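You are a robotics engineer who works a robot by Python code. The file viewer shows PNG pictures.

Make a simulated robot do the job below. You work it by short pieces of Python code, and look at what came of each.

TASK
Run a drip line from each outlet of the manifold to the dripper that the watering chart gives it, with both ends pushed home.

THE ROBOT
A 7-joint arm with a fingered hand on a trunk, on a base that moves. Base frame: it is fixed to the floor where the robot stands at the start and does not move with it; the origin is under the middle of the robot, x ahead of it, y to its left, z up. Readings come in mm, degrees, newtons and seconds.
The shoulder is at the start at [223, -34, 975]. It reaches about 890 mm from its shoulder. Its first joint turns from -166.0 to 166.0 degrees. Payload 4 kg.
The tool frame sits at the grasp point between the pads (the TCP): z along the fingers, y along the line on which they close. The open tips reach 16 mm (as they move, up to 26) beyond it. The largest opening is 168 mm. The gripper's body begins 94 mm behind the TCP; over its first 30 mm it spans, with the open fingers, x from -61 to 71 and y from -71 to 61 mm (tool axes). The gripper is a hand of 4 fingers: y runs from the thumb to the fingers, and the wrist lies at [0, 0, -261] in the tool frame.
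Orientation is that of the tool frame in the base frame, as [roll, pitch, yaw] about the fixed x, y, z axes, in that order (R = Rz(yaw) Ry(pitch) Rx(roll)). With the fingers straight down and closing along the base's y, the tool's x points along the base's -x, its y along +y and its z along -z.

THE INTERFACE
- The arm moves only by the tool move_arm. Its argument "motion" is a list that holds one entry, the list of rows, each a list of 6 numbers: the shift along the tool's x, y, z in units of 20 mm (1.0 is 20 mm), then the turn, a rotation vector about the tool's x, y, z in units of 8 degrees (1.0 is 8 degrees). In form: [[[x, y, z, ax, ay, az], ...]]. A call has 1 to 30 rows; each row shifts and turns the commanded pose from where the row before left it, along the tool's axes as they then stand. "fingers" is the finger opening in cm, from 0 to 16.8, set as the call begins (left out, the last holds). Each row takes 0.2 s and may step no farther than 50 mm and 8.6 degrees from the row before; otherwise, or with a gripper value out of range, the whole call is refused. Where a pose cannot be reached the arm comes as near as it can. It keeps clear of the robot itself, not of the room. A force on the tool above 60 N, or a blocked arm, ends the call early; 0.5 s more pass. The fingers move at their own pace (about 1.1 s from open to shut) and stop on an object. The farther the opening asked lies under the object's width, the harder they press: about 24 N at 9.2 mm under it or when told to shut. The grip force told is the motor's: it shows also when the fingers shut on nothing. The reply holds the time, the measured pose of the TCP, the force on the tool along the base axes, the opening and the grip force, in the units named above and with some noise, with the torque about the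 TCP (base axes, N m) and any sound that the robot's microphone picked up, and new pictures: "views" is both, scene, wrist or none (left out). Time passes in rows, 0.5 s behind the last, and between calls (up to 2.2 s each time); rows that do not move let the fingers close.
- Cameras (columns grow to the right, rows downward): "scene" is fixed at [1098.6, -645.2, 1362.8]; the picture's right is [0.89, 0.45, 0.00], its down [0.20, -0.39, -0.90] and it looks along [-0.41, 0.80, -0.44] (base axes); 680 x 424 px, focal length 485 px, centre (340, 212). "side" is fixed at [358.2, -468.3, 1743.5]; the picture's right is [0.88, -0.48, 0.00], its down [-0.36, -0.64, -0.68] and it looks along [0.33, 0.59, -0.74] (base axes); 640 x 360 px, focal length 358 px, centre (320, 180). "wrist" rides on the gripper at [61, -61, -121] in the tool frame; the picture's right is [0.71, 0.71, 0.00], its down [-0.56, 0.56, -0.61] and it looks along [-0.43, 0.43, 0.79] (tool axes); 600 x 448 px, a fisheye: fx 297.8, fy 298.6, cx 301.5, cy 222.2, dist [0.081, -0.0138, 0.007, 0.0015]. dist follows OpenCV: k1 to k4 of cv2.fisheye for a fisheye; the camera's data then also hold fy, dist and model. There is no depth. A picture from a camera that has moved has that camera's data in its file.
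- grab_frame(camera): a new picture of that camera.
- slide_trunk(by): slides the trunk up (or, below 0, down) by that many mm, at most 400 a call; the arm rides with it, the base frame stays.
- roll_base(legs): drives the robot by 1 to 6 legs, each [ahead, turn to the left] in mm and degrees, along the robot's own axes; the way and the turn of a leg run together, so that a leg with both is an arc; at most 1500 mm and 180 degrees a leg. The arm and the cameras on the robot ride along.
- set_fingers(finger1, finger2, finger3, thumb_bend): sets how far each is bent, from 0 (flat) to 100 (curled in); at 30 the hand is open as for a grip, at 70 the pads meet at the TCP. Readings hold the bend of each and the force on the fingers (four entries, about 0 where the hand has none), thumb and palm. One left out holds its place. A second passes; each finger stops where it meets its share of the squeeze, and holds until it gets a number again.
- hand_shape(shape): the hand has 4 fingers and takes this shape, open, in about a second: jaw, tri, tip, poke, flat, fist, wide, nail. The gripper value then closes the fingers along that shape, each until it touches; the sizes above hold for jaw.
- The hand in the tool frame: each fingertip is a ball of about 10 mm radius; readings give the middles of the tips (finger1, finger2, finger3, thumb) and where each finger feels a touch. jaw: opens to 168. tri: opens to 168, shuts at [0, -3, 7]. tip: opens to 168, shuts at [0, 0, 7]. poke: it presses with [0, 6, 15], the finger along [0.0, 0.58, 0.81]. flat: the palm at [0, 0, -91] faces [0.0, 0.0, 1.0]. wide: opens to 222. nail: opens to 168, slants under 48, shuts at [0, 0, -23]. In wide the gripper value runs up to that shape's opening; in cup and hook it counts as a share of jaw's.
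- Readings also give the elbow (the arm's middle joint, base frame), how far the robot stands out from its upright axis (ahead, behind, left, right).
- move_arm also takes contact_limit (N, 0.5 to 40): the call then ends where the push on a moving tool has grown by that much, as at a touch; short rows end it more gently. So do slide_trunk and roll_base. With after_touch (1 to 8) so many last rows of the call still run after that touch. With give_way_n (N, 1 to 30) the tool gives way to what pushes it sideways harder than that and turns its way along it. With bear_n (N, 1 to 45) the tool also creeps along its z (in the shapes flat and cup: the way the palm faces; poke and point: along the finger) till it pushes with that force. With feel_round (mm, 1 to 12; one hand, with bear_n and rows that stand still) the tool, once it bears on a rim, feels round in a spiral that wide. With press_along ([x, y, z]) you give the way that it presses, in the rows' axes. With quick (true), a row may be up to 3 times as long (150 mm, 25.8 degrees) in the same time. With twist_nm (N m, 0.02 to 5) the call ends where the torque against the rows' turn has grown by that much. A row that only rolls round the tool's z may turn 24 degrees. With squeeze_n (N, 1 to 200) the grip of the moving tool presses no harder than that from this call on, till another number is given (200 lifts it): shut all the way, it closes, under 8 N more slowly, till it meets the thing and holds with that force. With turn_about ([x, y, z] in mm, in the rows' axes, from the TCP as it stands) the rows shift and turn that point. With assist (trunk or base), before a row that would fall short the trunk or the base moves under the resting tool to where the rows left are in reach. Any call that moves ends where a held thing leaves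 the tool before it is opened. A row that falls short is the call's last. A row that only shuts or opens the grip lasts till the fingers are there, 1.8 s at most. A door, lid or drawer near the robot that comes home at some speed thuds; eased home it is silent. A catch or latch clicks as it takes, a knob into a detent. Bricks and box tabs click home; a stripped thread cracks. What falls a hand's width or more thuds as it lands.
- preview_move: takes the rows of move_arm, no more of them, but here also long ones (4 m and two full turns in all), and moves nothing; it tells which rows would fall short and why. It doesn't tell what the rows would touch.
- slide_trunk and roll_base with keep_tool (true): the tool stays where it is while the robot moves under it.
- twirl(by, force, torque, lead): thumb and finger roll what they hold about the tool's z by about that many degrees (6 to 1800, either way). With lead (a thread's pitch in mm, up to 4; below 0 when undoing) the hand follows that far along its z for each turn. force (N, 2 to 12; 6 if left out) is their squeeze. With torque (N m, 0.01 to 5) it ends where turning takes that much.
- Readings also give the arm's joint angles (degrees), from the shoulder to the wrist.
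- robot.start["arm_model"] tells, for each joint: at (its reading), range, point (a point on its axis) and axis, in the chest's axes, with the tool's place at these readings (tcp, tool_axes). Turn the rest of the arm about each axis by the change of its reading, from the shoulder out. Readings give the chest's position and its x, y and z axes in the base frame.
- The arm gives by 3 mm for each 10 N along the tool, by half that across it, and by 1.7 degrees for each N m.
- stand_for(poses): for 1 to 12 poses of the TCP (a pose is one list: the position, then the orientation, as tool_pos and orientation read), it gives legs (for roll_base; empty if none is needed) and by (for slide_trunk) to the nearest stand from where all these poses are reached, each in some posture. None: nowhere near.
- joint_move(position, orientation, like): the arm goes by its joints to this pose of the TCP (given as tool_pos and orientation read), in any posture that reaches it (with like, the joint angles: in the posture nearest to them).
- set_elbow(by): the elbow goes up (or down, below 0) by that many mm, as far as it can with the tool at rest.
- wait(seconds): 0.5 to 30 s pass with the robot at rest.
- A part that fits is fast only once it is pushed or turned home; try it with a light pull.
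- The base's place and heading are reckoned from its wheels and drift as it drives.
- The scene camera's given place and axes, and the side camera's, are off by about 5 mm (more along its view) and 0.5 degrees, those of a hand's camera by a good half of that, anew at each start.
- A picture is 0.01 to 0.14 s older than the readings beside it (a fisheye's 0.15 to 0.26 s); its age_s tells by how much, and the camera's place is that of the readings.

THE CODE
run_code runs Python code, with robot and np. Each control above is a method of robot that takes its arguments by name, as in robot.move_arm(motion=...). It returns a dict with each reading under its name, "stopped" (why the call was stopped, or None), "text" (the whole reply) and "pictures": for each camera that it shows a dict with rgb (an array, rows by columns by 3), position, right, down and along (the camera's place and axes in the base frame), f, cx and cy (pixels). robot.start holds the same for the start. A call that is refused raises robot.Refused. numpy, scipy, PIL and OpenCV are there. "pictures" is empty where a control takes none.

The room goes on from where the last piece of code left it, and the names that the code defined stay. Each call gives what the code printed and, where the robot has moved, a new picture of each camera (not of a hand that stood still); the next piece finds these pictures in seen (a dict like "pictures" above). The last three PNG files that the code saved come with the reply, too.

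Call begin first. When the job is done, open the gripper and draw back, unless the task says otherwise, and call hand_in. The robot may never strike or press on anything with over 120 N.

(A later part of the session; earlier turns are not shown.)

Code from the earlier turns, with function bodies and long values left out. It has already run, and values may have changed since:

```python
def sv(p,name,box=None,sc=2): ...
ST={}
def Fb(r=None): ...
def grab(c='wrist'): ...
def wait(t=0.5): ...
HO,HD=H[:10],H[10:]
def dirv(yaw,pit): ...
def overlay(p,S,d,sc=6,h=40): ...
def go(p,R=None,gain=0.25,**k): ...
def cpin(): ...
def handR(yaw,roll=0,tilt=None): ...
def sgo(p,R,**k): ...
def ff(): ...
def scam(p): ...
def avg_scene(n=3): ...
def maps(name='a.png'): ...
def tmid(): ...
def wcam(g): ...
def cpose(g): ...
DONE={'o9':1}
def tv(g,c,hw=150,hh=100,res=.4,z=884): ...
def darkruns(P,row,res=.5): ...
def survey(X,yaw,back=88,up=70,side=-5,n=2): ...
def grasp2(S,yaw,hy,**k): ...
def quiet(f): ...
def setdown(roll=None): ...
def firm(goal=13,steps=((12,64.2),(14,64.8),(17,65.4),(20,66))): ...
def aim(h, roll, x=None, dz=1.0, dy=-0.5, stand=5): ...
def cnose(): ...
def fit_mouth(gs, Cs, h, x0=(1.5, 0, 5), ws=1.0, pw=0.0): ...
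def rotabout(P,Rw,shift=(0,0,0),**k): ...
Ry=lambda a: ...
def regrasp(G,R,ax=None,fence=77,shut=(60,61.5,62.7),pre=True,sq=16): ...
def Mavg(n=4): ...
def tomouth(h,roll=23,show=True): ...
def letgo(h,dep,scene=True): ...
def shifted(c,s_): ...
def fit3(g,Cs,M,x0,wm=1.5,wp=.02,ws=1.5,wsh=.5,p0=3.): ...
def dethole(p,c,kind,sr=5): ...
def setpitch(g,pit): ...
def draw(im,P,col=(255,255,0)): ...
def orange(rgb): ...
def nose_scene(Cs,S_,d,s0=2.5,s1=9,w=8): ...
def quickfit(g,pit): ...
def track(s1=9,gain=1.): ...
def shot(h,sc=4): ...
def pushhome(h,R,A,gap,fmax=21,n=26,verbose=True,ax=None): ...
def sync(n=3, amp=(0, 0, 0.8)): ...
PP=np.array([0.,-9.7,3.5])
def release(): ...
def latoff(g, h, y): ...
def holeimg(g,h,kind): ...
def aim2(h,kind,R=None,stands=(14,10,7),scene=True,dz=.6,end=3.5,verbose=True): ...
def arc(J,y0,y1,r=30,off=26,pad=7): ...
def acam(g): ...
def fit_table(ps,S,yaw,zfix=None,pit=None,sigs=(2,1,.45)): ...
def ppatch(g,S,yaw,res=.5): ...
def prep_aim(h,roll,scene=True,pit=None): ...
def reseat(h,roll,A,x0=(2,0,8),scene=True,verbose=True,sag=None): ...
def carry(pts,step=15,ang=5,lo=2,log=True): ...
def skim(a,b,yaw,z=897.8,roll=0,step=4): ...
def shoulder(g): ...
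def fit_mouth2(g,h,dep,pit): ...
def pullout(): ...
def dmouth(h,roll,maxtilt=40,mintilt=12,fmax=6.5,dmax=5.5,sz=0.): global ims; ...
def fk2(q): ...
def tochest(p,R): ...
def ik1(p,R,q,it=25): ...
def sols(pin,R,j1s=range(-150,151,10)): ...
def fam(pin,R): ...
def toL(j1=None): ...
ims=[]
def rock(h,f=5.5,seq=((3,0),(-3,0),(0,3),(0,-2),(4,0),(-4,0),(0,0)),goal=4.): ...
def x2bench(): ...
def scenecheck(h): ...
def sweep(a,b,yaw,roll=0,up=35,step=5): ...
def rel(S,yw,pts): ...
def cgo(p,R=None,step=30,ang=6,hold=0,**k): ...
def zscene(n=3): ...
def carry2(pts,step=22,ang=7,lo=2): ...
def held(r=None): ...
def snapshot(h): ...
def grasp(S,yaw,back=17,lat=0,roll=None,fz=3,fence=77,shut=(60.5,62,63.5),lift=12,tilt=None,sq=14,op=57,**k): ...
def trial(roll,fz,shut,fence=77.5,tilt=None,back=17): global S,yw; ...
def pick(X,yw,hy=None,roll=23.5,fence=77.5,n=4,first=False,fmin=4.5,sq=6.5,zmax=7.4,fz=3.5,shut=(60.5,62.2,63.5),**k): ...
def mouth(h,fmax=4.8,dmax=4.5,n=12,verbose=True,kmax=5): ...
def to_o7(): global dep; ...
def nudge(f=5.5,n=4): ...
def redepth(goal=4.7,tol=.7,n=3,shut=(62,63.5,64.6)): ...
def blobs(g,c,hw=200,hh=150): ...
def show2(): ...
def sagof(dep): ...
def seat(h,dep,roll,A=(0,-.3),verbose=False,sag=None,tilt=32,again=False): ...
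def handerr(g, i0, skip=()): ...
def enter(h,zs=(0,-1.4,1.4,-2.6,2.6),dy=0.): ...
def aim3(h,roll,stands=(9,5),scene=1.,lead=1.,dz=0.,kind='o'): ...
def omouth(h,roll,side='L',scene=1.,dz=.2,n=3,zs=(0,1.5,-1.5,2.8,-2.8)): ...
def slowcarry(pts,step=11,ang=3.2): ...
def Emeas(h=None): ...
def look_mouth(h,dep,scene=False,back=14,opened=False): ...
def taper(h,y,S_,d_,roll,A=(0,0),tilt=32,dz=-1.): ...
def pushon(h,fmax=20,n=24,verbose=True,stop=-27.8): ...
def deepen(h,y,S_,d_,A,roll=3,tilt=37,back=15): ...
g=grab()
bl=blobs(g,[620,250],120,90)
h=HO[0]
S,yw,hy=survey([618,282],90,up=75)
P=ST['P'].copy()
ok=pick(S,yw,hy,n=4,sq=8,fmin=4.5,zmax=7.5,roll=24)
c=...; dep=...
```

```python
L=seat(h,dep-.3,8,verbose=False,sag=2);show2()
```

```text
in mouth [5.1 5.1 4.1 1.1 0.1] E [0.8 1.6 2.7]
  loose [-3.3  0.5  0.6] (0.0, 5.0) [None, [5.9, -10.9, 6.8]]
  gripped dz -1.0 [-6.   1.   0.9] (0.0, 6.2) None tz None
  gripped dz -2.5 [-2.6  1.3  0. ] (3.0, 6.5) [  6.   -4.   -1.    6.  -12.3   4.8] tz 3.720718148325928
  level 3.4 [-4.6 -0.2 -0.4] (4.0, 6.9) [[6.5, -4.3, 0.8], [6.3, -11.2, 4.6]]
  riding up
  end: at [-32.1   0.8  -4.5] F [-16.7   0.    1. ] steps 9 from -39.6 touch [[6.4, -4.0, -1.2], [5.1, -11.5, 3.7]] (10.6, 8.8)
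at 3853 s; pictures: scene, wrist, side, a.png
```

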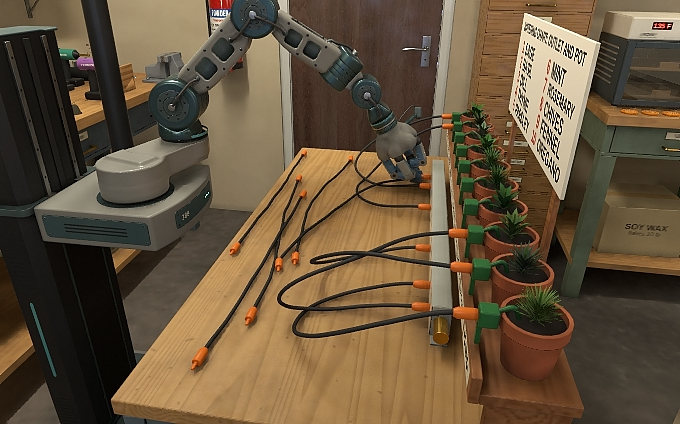

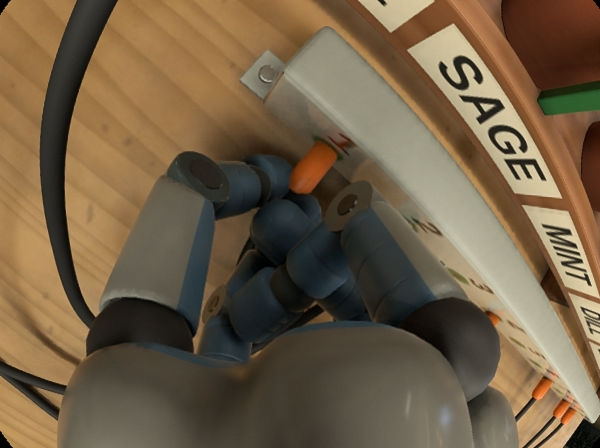

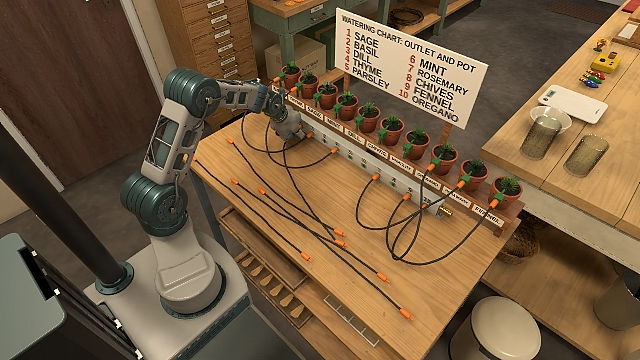

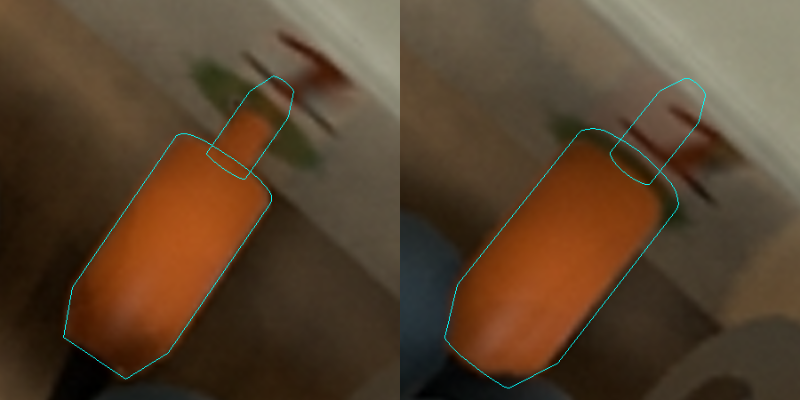

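```python
print(ST['L']);print(ST['r']['finger forces'],ST['r']['touch'],ST['r']['moment'])
P_=ST['cp']+ST['cR']@PP;R2=handR(0,4,33);cgo(P_+[-1.5,0,.8]-R2@PP,R2,step=2,ang=2,hold=2);print(Fb(),ST['r']['finger forces'],ST['r']['touch'])
L=pushon(h,fmax=21,verbose=True);g=grab();sv(overlay(wcam(g),h,dirv(0,0),5,45),'a.png',None,1)
```

```text
[[ -7.8   0.2   0.3 -39.6  -0.4  -5.5]
 [ -8.9   0.3   0.1 -38.7   1.4  -4.8]
 [-11.9   0.1   0.1 -36.4   2.2  -4.4]
 [-15.2   0.7   0.1 -36.4   0.1  -5.4]
 [-18.1  -0.5   1.9 -35.   -0.4  -7.1]
 [-13.2  -0.3   0.1 -32.1   0.6  -3.7]
 [-15.4  -0.2  -0.3 -31.9   0.5  -3.6]
 [-18.    0.6   0.7 -31.8   0.5  -3.7]
 [-20.3  -0.1   3.5 -32.7   1.8  -7. ]]
[0.0, 0.0, 10.6, 0.0, 8.8, 0.1] [None, None, [6.4, -4.0, -1.2], [5.1, -11.5, 3.7]] [0.01, -0.05, 0.15]
[-17.1   0.    0.6] [0.0, 0.1, 8.3, 0.0, 9.0, 0.0] [None, None, [6.0, -3.6, -0.8], [4.9, -11.9, 4.9]]
   [-32.3   2.1  -5.6] F [-20.4  -0.5   1.8] (9.4, 9.0) [ 5.6 -7.9  1.3] []
   [-30.6   2.5  -4.3] F [-20.   -0.9   1. ] (9.7, 9.3) [ 5.6 -7.7  1.6] []
   [-31.1   2.2  -3.2] F [-20.4  -0.1   1.2] (8.3, 7.5) [ 5.6 -7.6  2.5] []
   [-31.2   2.1  -3.3] F [-22.2   0.5   2.4] (10.8, 9.6) [ 6.  -7.8  2.9] []
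   [-31.2   2.2  -3.6] F [-21.    0.1   3.4] (10.9, 8.5) [ 5.4 -7.7  2.5] []
   [-30.7   2.5  -5. ] F [-20.8  -0.7   0.8] (11.0, 8.6) [ 5.  -8.2  0.2] []
   [-30.7   2.6  -4.8] F [-19.2  -1.1  -0. ] (12.0, 9.4) [ 4.7 -8.2 -0.2] []
  end: at [-31.    2.4  -4.2] F [-20.8  -0.3   1.6] steps 7 from -32.3 touch [[4.9, -3.9, -3.1], [4.5, -12.4, 2.7]] (12.0, 9.4)
at 3860 s; pictures: scene, wrist, side, a.png
```

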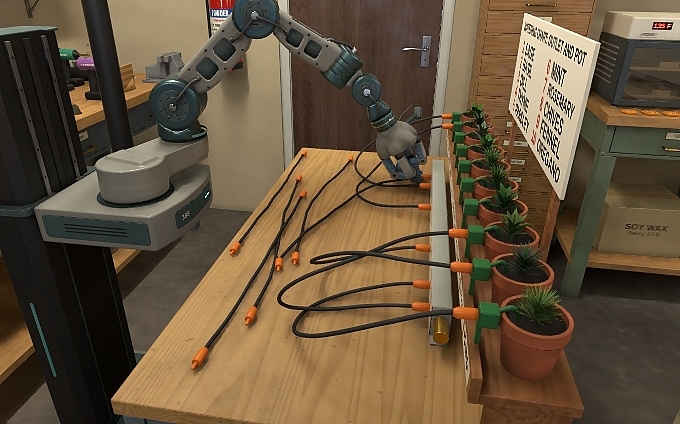

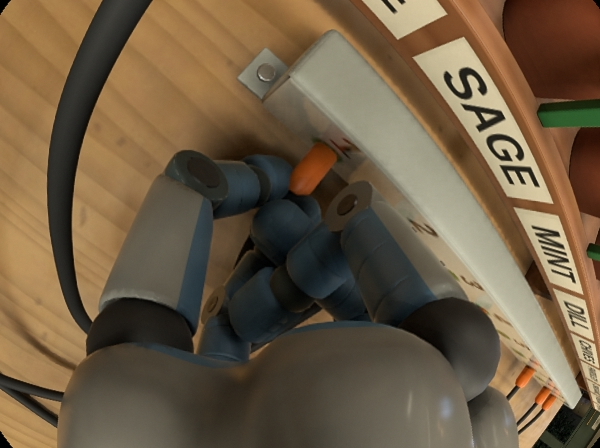

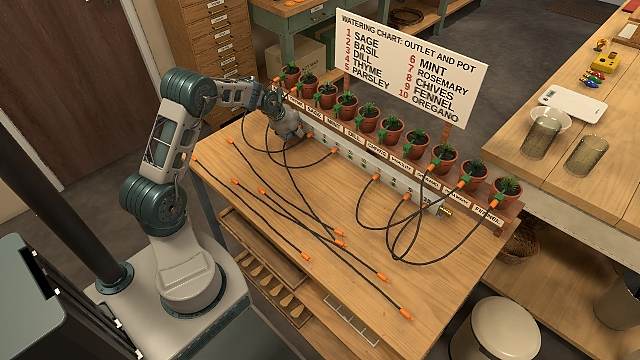

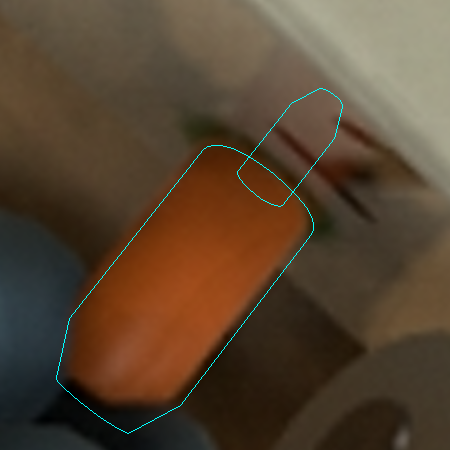

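```python
DONE['o1']=1
release();go(ST['cp']+[-5,-25,60]);sgo([810,150,1085],handR(0,15));sgo([740,30,1080],handR(-25,15));print(ST['r']['joint angles'])
if ST['r']['joint angles'][1]<30: toL()
sgo([640,-100,1000],handR(-60,18));print(ST['r']['joint angles']);wait(.5);g=grab();bl=blobs(g,[640,-200],100,80);print(bl)
sv(tv(g,[640,-180],150,100,.35),'a.png',None,1)
```

```text
[-67.5, 90.9, -10.5, 119.5, -15.4, 38.7, 109.8]
[-75.9, 114.3, -11.3, 138.5, -3.7, 18.2, 119.4]
[(array([ 661.1, -197.8]), np.float64(-78.71544009896569), np.int32(1347)), (array([ 639.2, -222.8]), np.float64(-76.34928075031235), np.int32(1374))]
at 3871 s; pictures: scene, wrist, side, a.png
```

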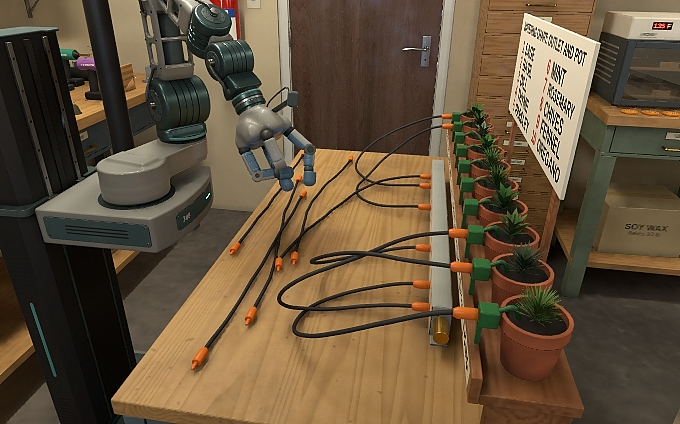

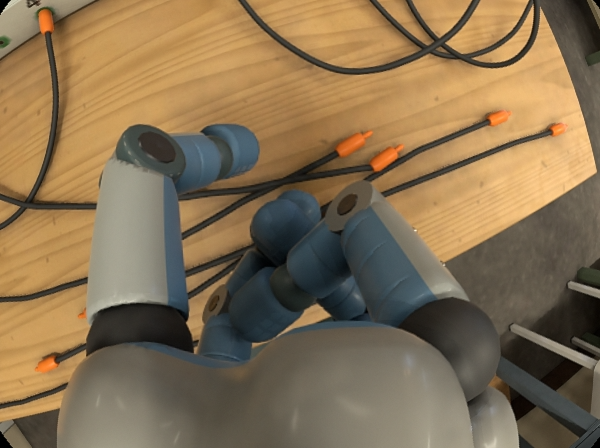

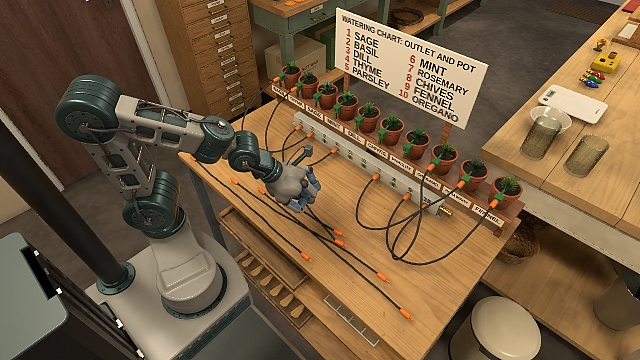

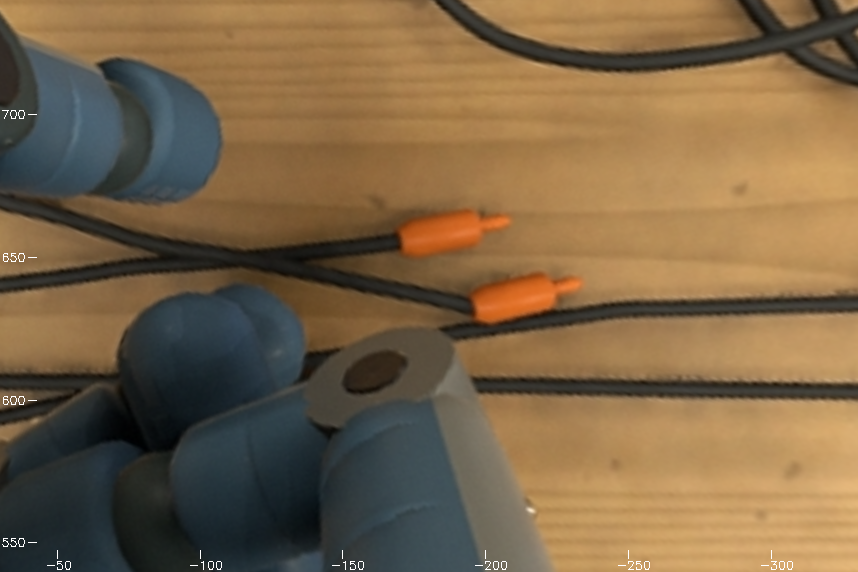

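```python
sweep([661,-233],[[655,-208],[653,-180],[690,-176]],-65)
sgo([640,-100,985],handR(-62,18));wait(.5);g=grab();bl=blobs(g,[660,-200],100,80);print(bl)
sv(tv(g,[650,-180],130,90,.35),'a.png',None,1)
```

```text
thumb z 893.8 892.6
[(array([ 651.3, -166.1]), np.float64(-77.58329941267492), np.int32(1290)), (array([ 638., -205.]), np.float64(-74.91736841366978), np.int32(1359))]
at 3883 s; pictures: scene, wrist, side, a.png
```

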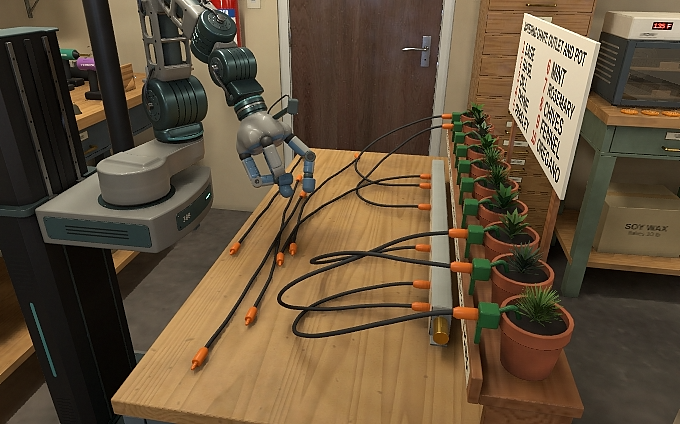

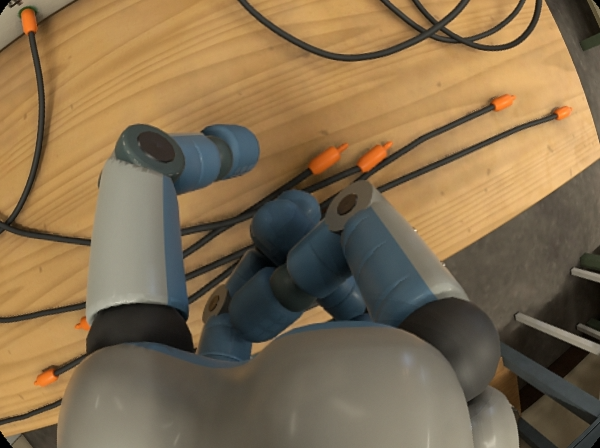

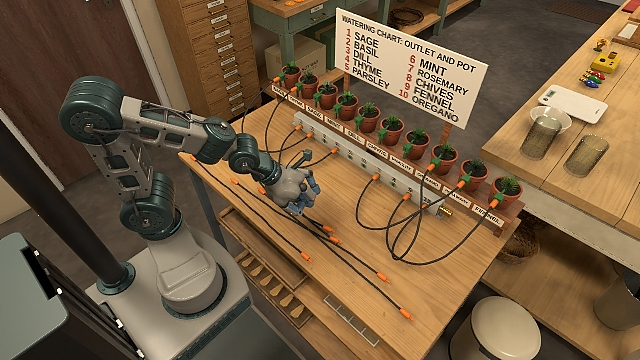

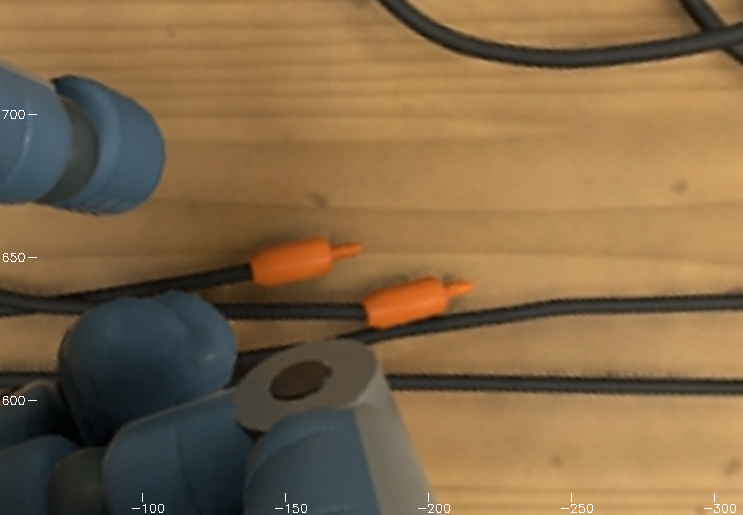

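```python
sweep([656,-197],[[658,-173]],-65)
sweep([647,-238],[[618,-231],[610,-200],[608,-140]],-65)
sgo([640,-110,975],handR(-65,18));wait(.5);g=grab();bl=blobs(g,[650,-190],100,80);print(bl)
X,yaw,_=min(bl,key=lambda b:np.linalg.norm(b[0]-[636,-203]))
S,yw,hy=survey(X,yaw,up=60,back=75);sv(ST['P'],'a.png',None,1)
```

```text
thumb z 893.2 893.5
thumb z 890.8 891.9
[(array([ 641.7, -167.1]), np.float64(-81.34869060232803), np.int32(1289)), (array([ 626.1, -205.1]), np.float64(-74.03855306265024), np.int32(1299)), (array([ 610.6, -281.3]), np.float64(-86.06158827123514), np.int32(1361))]
survey [ 625.8 -201.4  886.3] -73.3 0.12 cable {33: np.float64(4.5), 43: np.float64(8.5), 53: np.float64(12.8), 63: np.float64(17.0), 73: np.float64(23.0)} hand yaw -73.3
at 3904 s; pictures: scene, wrist, side, a.png
```

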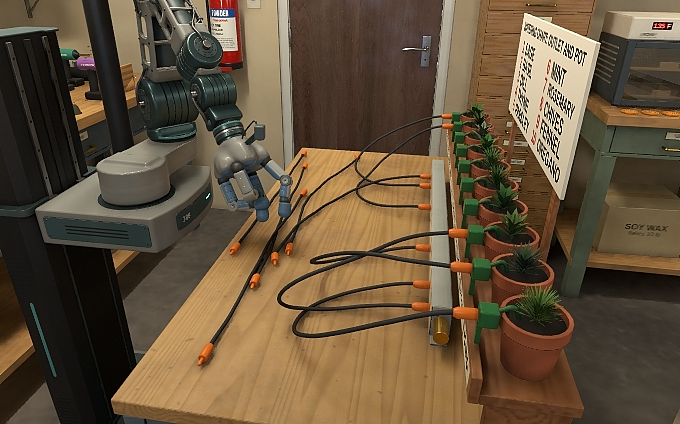

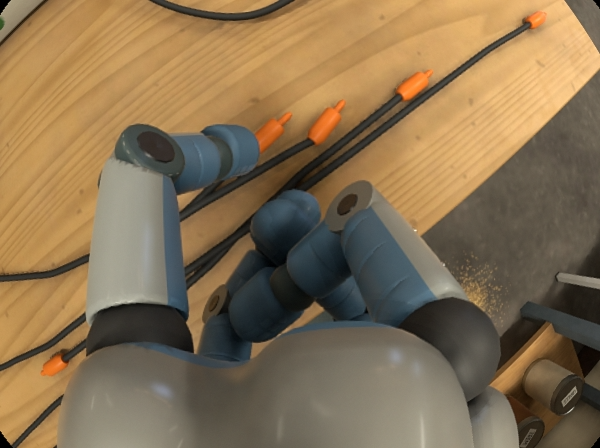

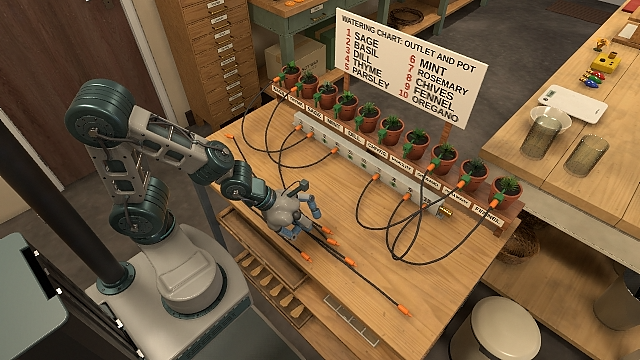

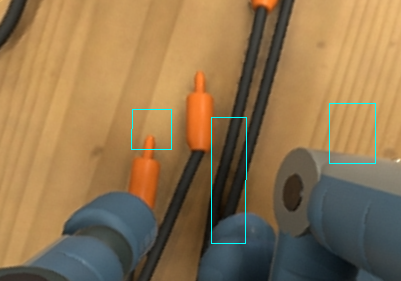

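```python
sweep([620,-138],[[608,-168],[606,-179],[650,-181],[700,-178]],-65)
sgo([690,-90,980],handR(-65,18));wait(.5);g=grab();bl=blobs(g,[690,-170],100,80);print(bl)
sv(tv(g,[670,-160],130,90,.35),'a.png',None,1)
```

```text
thumb z 896.0 894
[(array([ 703.5, -171.3]), np.float64(-68.75553271580971), np.int32(1293)), (array([ 702.8, -237.1]), np.float64(-40.25434098914551), np.int32(1394))]
at 3918 s; pictures: scene, wrist, side, a.png
```

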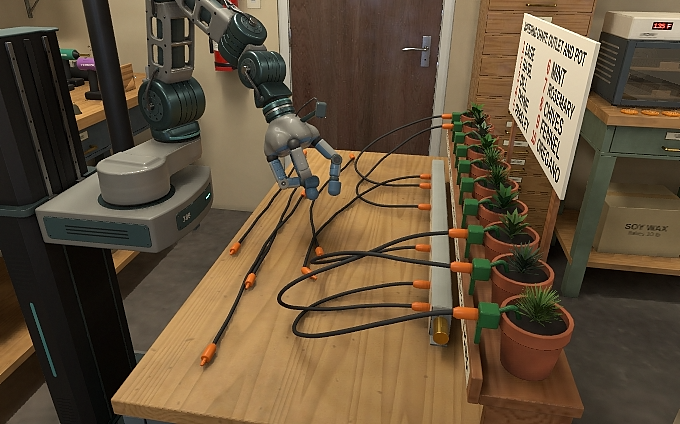

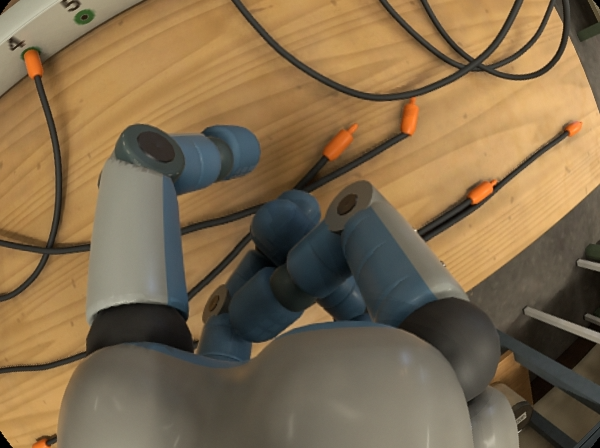

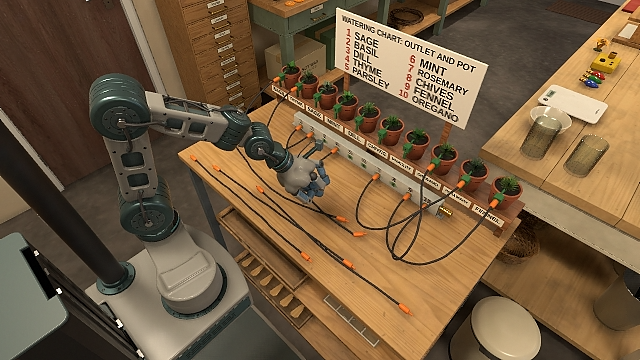

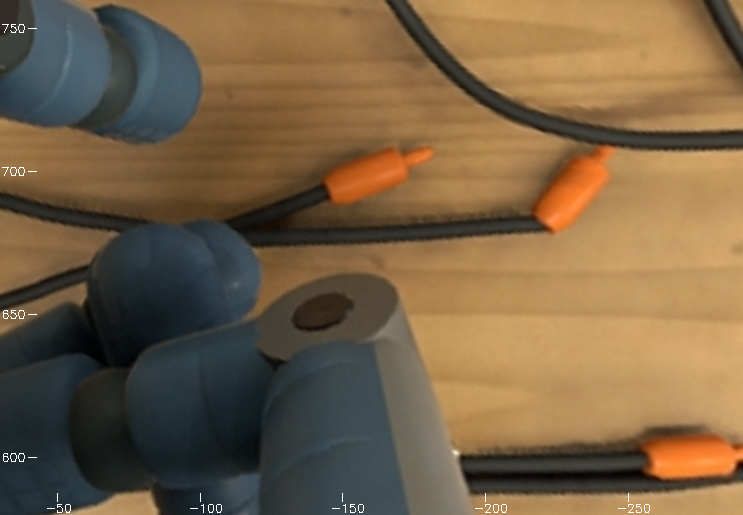

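```python
sweep([706,-203],[[703,-222],[690,-228],[684,-226]],-70)
sgo([665,-140,975],handR(-68,18));wait(.5);g=grab();bl=blobs(g,[670,-220],100,80);print(bl)
X,yaw,_=min(bl,key=lambda b:np.linalg.norm(b[0]-[670,-245]))
S,yw,hy=survey(X,yaw,up=60,back=80);sv(ST['P'],'a.png',None,1)
```

```text
thumb z 890.6 892.1
[(array([ 705.3, -173.1]), np.float64(-66.84102477887161), np.int32(1083)), (array([ 675., -247.]), np.float64(-73.97216742091459), np.int32(1368)), (array([ 602.7, -283.8]), np.float64(-86.82085699021893), np.int32(1407))]
survey [ 673.1 -243.   886.3] -74.4 0.11 cable {33: np.float64(4.0), 43: np.float64(7.8), 53: np.float64(11.5), 63: np.float64(15.2), 73: np.float64(19.2)} hand yaw -74.4
at 3930 s; pictures: scene, wrist, side, a.png
```

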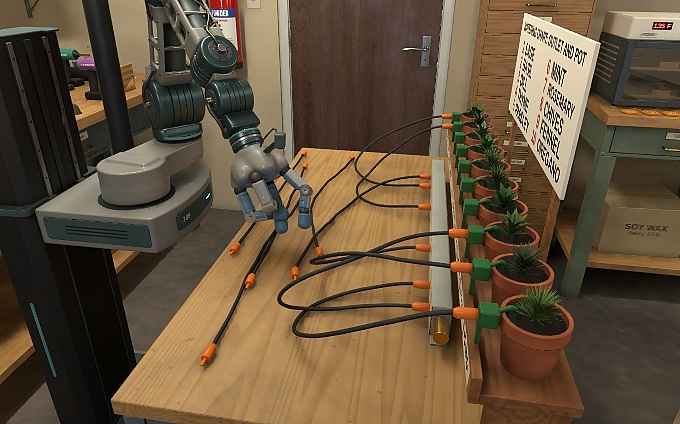

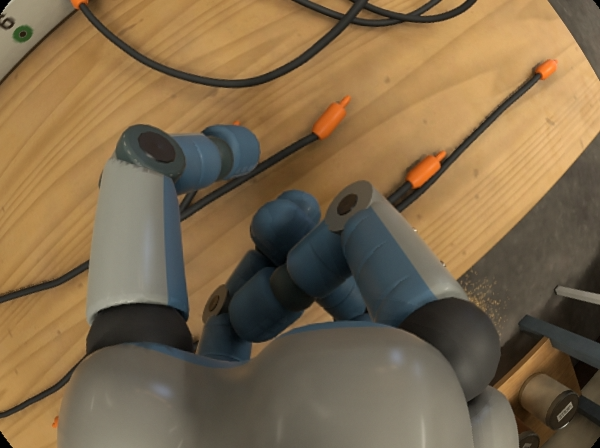

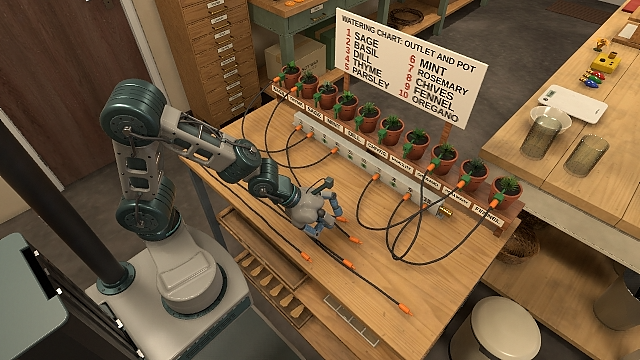

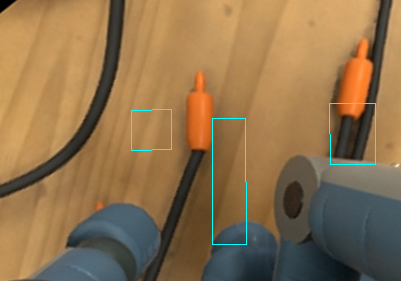

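```python
h=HO[4]
ok=pick(S,yw,yw-5,n=5,zmax=6.95,sq=8,fmin=5.,roll=24);print(ok,ST['r']['time'])
if ok:
    c=cpin();slowcarry([([c[0]+8,c[1]+25,906],-70,23),([715,-135,909],-50,22),([765,-75,907],-30,21),([815,-32,905],-12,20),([856,h[1],904],1,18)])
    dep=omouth(h,18,side='R',n=2)
```

```text
down 2.8 (3.2, 0.1) [891.7 897.6] shut 3.2 (3.6, 3.2) [891.9 892.5] up (6.5, 5.6) [77.0, 62.0]
   hold [ -0.2  -7.   -0.1  -0.2 -19.2   7. ] (6.5, 5.6)
down 4.1 (4.3, 0.0) [891.  894.7] shut 5.3 (4.3, 8.8) [892.5 891.4] up (5.2, 4.3) [77.0, 63.0]
   hold [  0.2  -6.5  -0.1   0.1 -18.9   7.8] (5.3, 4.6)
down 4.7 (5.5, 0.1) [889.3 895.2] shut 6.1 (3.5, 9.0) [892.  892.2] up (4.6, 3.9) [77.0, 64.0]
   hold [  1.9  -5.5   1.9   0.  -17.8   8. ] (4.6, 4.0)
down 3.2 (3.5, 0.0) [891.5 896.3] shut 3.2 (4.0, 5.4) [891.2 891.1] up (4.8, 4.4) [76.0, 64.0]
   hold [  2.   -6.8   3.8  -0.  -18.9   8. ] (4.9, 4.5)
down 2.9 (4.2, 0.1) [890.2 897.1] shut 3.9 (5.1, 8.3) [891.1 890.7] up (6.7, 6.2) [77.0, 63.0]
   hold [  1.1  -6.    2.4   0.  -19.1   6.9] (6.7, 6.2)
True 4012.3
   c -70 (6.6, 6.1) [[2.3, -6.3, 3.1], [-0.2, -17.6, 6.9]]
   c -50 (6.7, 6.2) [[0.8, -5.0, 2.6], [-0.5, -17.6, 7.1]]
   c -30 (6.6, 6.0) [[0.8, -6.1, 2.3], [-0.6, -18.6, 7.8]]
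   c -12 (6.8, 6.0) [[1.2, -6.3, 3.1], [-0.4, -17.8, 7.7]]
   c 1 (6.7, 6.1) [[1.0, -5.5, 3.4], [-0.2, -18.1, 6.6]]
   aim 9 m 0.92 hole-nose [ 8.3 -0.4] read [ 0.2  1.  -0.2] vis [0.7 0.3 1.3] E [0.6 0.4 1. ] scene -1.5 x [ 2.8 12.7  0.2  0.2 -3.9 18.1] (6.7, 6.1)
   aim 5 m 0.92 hole-nose [ 5.4 -0. ] read [ 0.4  0.8 -0. ] vis [0.  0.2 1.1] E [0.4 0.4 1. ] scene -0.5 x [ 2.8 12.7  0.2  0.4 -4.8 18.4] (6.6, 6.2)
   probe z 0.2 dep 2.0 slip -0.0 [-0.6  0.1 -0.1] [-2.1 -0.7 -0.2] (7.2, 6.3)
  mouth 2.5/2.7/-0.1/-0.2(+0.0) 2.6/4.0/+0.3/-0.3(+0.0) 3.8/3.3/+0.6/-0.5(+0.8) 4.7/3.5/+0.2/+0.0(-0.6) 4.8/4.3/+0.7/-0.8(+1.5) 5.3/3.8/+0.7/+0.6(-1.2) 5.7/4.8/-0.6/-1.1(+2.0) | lat [0.5 0.5] slip 0.8 F [-5.4 -1.5 -0.3] (8.7, 7.3)
at 4031 s; pictures: scene, wrist, side, a.png
```

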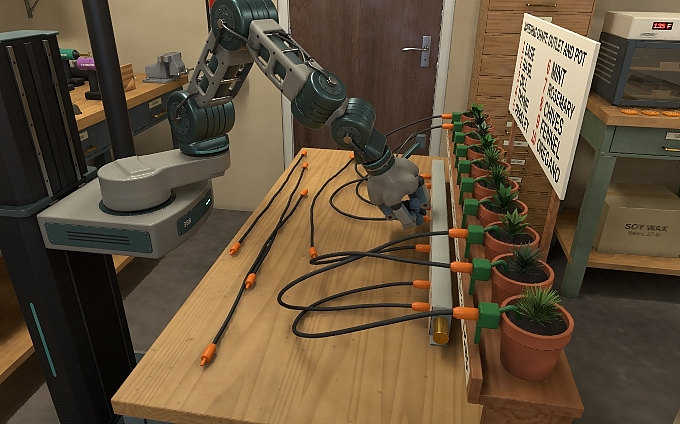

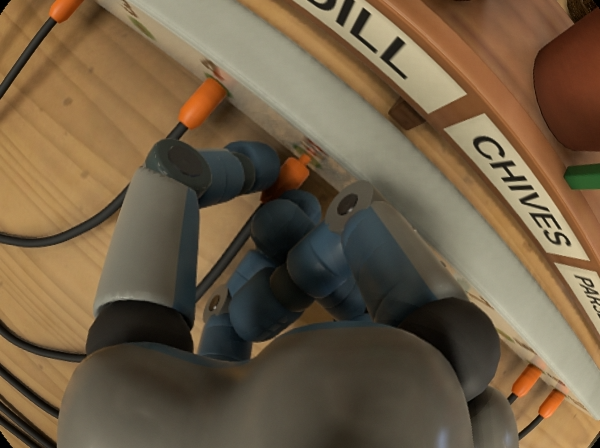

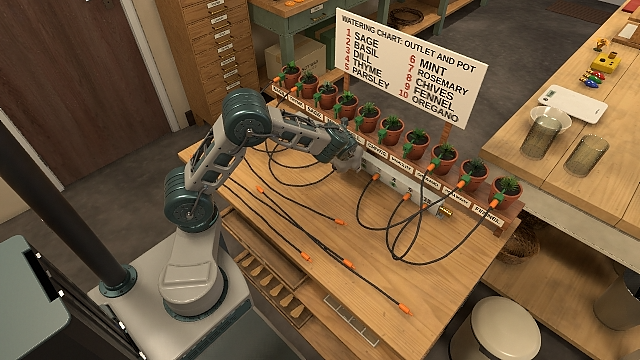

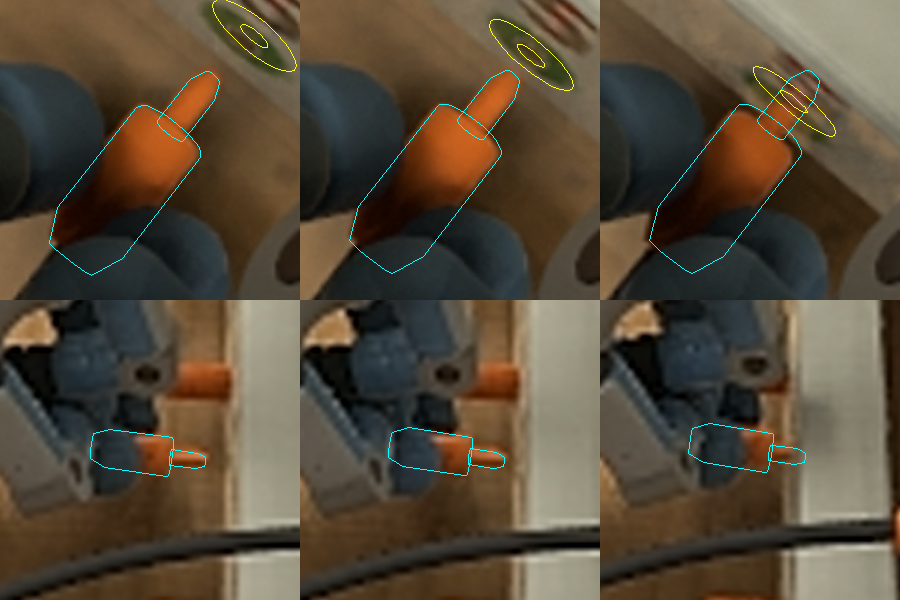

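```python
def fixture(h,dep,roll=3):
    y,S_,d_=look_mouth(h,dep,back=9);ok=deepen(h,y,S_,d_,(0,0),roll=roll,back=16.5);M=Mavg(2);print('  deep',ok,ff(),Fb(),M)
    return M is not None and 3.2<M[5]<5.8 and min(ff())>7.3
hd=HD[2]
if fixture(h,dep-.3,roll=10):
    pullout()
    carry2([([860,5,945],0,9,35),([865,70,990],0,8,33),([875,150,1015],0,8,32),([890,hd[1],1019],0,8,32)],step=16,ang=5)
    print(ff(),tmid(),Fb());h=hd
    dep=dmouth(h,8,dmax=7);print(dep)
    sv(np.hstack(ims),'a.png',None,1)
```

```text
in mouth [ 6.3 -2.2  3.2 -1.7 -3.7] E [ 0.9  1.6 -0.1]
   touch [ -1.8  -6.3  -4.9   2.  -20.    4.2] (10.4, 11.9) [-1.1  2.6  0.1]
  deep True (10.3, 11.9) [-1.   2.1 -0.2] [ -1.5  -7.2  -5.8   2.3 -20.5   3.7]
  out [ 1.  12.1  6.3  0.4 -2.  16.7] (12.2, 10.7)
(12.0, 10.7) [  1.9 -13.2  -0.4] [ 0.1 -0.6  0.5]
  x [ 1.4 11.8  6.4  1.6 -2.9 16.4] tilt 33.3 every row is in reach
  tip [-10.   -0.9  -0.1] [-0.6 -1.3] pit -4.5 hole 0.12 [0.6 0.3] (12.1, 10.7) [  2.  -13.   -0.5]
  tip [-6.8 -0.9 -0.6] [-0.7 -0.8] pit -4.0 hole 0.15 [-0.5 -1.4] (12.0, 10.7) [  2.1 -13.   -0.8]
  tip [-1.4  0.2 -0.5] [-2.3 -3. ] pit -6.5 hole 0.15 [1.1 3.1] (11.9, 10.8) [  2.1 -13.1  -0.3]
  mouth 1.6/0.4/-0.4/-0.2(+0.0) 2.5/1.5/-0.0/-0.6(+0.0) 2.3/2.6/-0.9/-0.7(+0.0) 2.6/4.1/-0.8/-0.4(+0.0) 3.9/3.1/+0.0/-1.3(+0.8) 4.8/3.2/-0.6/+0.1(-0.6) 5.0/4.6/-0.3/-0.6(+1.5) 5.4/5.2/+0.2/+0.1(-1.2) 5.9/6.2/-0.5/-1.4(+2.0) | lat [-0.7  0.3] slip 1.4 F [-6.5 -0.1 -0.4] (12.2, 11.5)
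5.876441577049228
at 4065 s; pictures: scene, wrist, side, a.png
```

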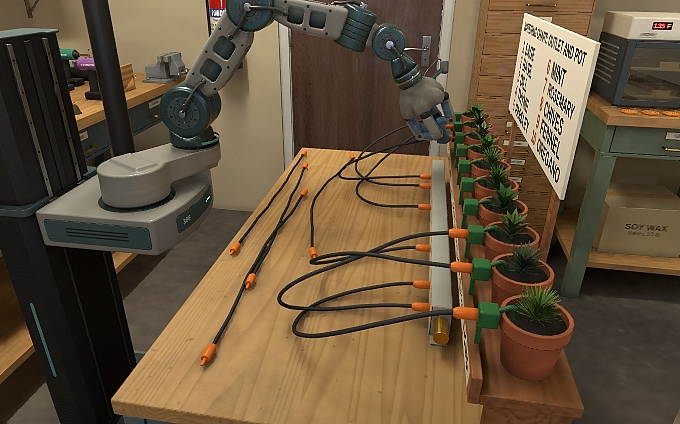

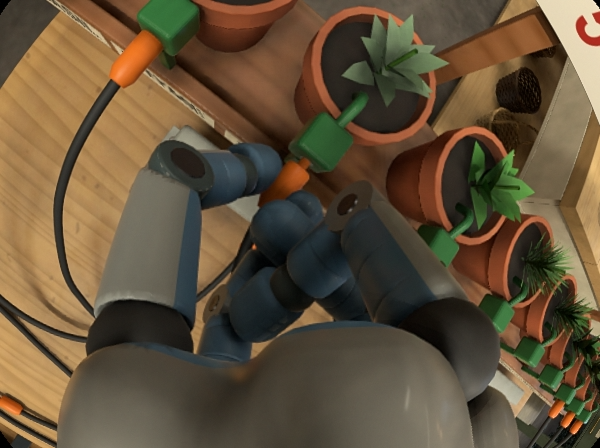

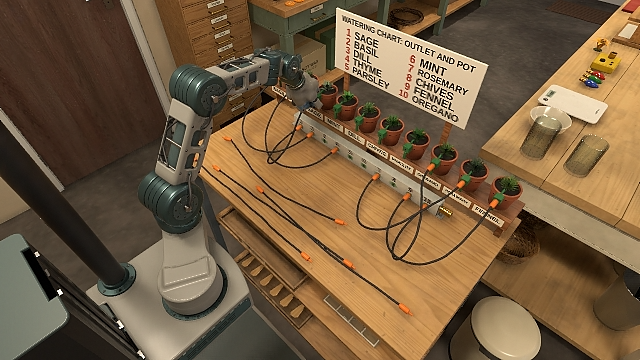

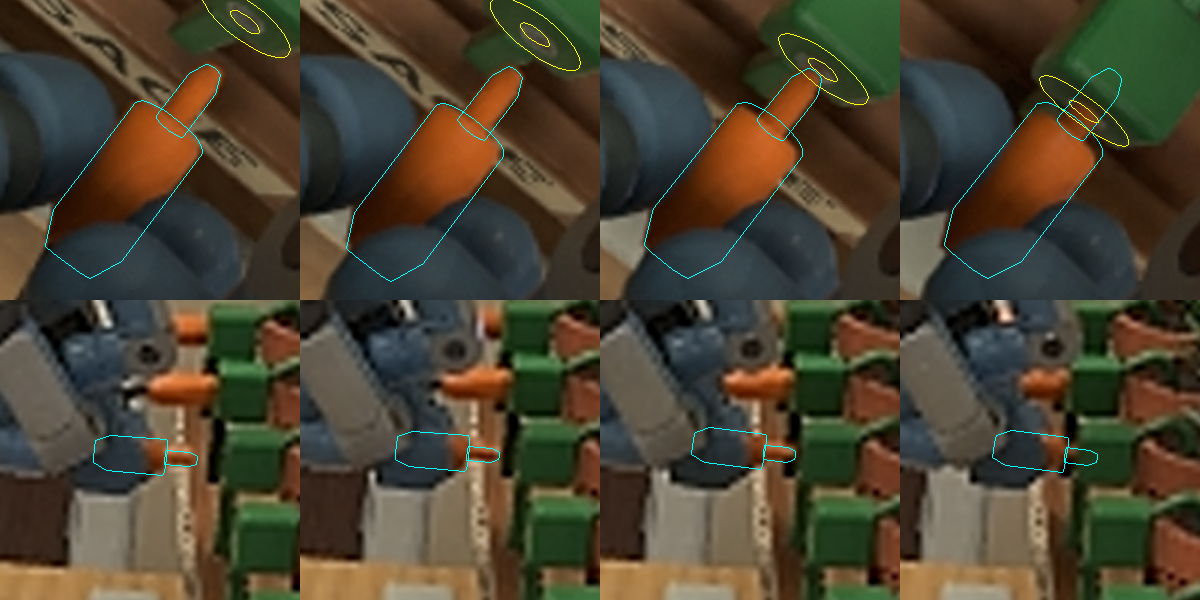

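```python
L=seat(h,dep,8,verbose=False);show2();print(ST['L'][-7:])
```

```text
in mouth [ 6.8 -0.   2.5  4.8  0.4] E [ 1.  -0.8  0.1]
  gripped dz -1.0 [-2.2  0.   0.2] (6.0, 5.7) [  5.8  -5.2   5.6   5.2 -11.1   7.5] tz 0.7949088340138262
  gripped dz -2.9 [-1.9  0.5  0.2] (2.4, 4.2) [  5.   -3.8  -5.1   6.4 -11.1   4. ] tz 4.034613121897709
  level 4.9 [-2.9  0.5 -0.3] (2.5, 4.7) [[5.2, -3.2, -6.4], [6.4, -11.7, 3.8]]
  end: at [-29.    1.1  -6. ] F [-20.5  -2.2   0.2] steps 12 from -36.8 touch [[5.6, -6.0, -2.4], [5.4, -12.7, 3.1]] (13.3, 13.0)
[[-15.9  -2.    0.2 -31.2   0.   -4.1]
 [-19.3  -2.1  -0.7 -31.   -0.1  -4. ]
 [-19.8  -0.5  -0.2 -31.   -0.3  -4.2]
 [-20.9  -1.9   0.5 -28.3   1.2  -6.1]
 [-19.5  -3.8   0.3 -28.5   1.7  -5.7]
 [-19.6  -2.3  -0.3 -29.6   0.9  -6. ]
 [-21.8  -0.9   0.4 -29.5   0.6  -6.2]]
at 4102 s; pictures: scene, wrist, side, a.png
```

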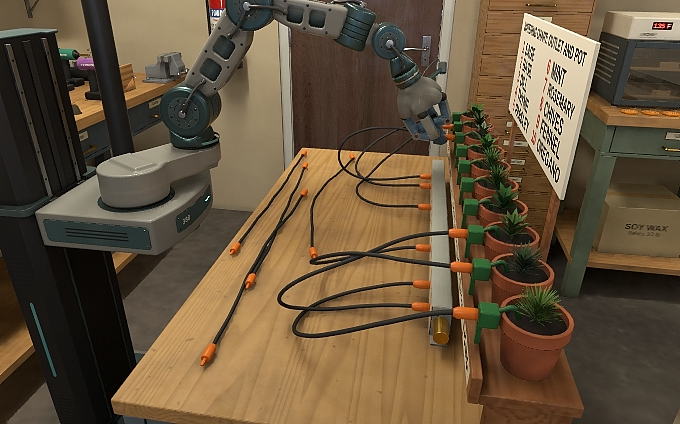

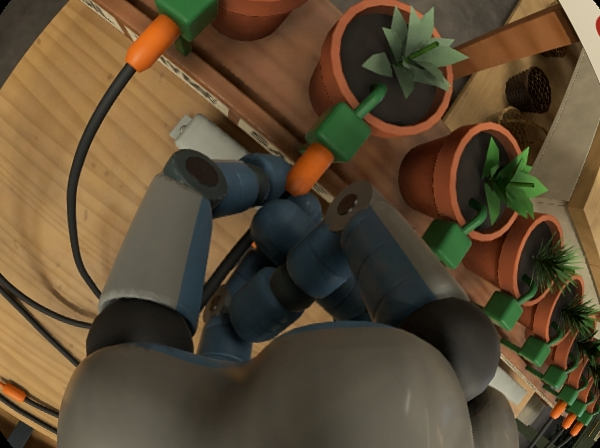

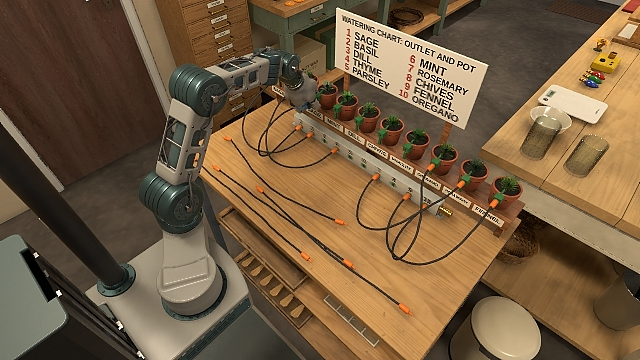

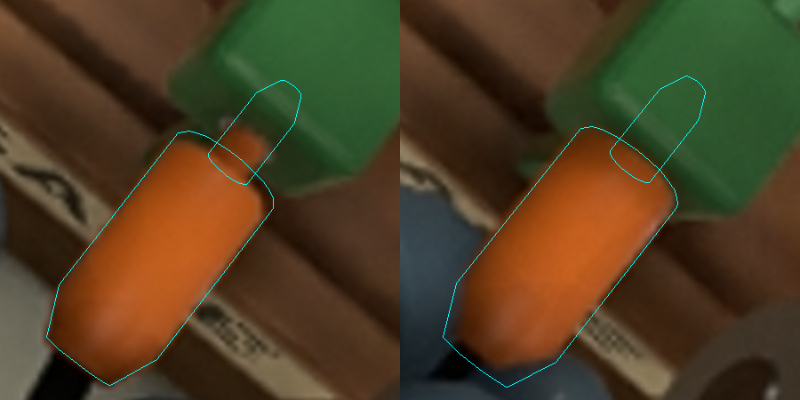

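```python
DONE['d3']=1
release(); go(ST['cp']+[-15,0,50]); sgo([820,250,1110],handR(0,15)); sgo([760,380,1110],handR(20,20)); Cs,Ss=maps('a.png'); print(ST['r']['joint angles'])
c=scam(avg_scene(3));sv(np.hstack([overlay(c,hh,dirv(0,0),8,20) for hh in (HO[0],HO[1],HD[2])]),'b.png',None,1)
```

```text
[-68.9, 52.1, 11.0, 89.7, -26.8, 45.1, 118.1]
at 4112 s; pictures: scene, wrist, side, a.png, b.png
```

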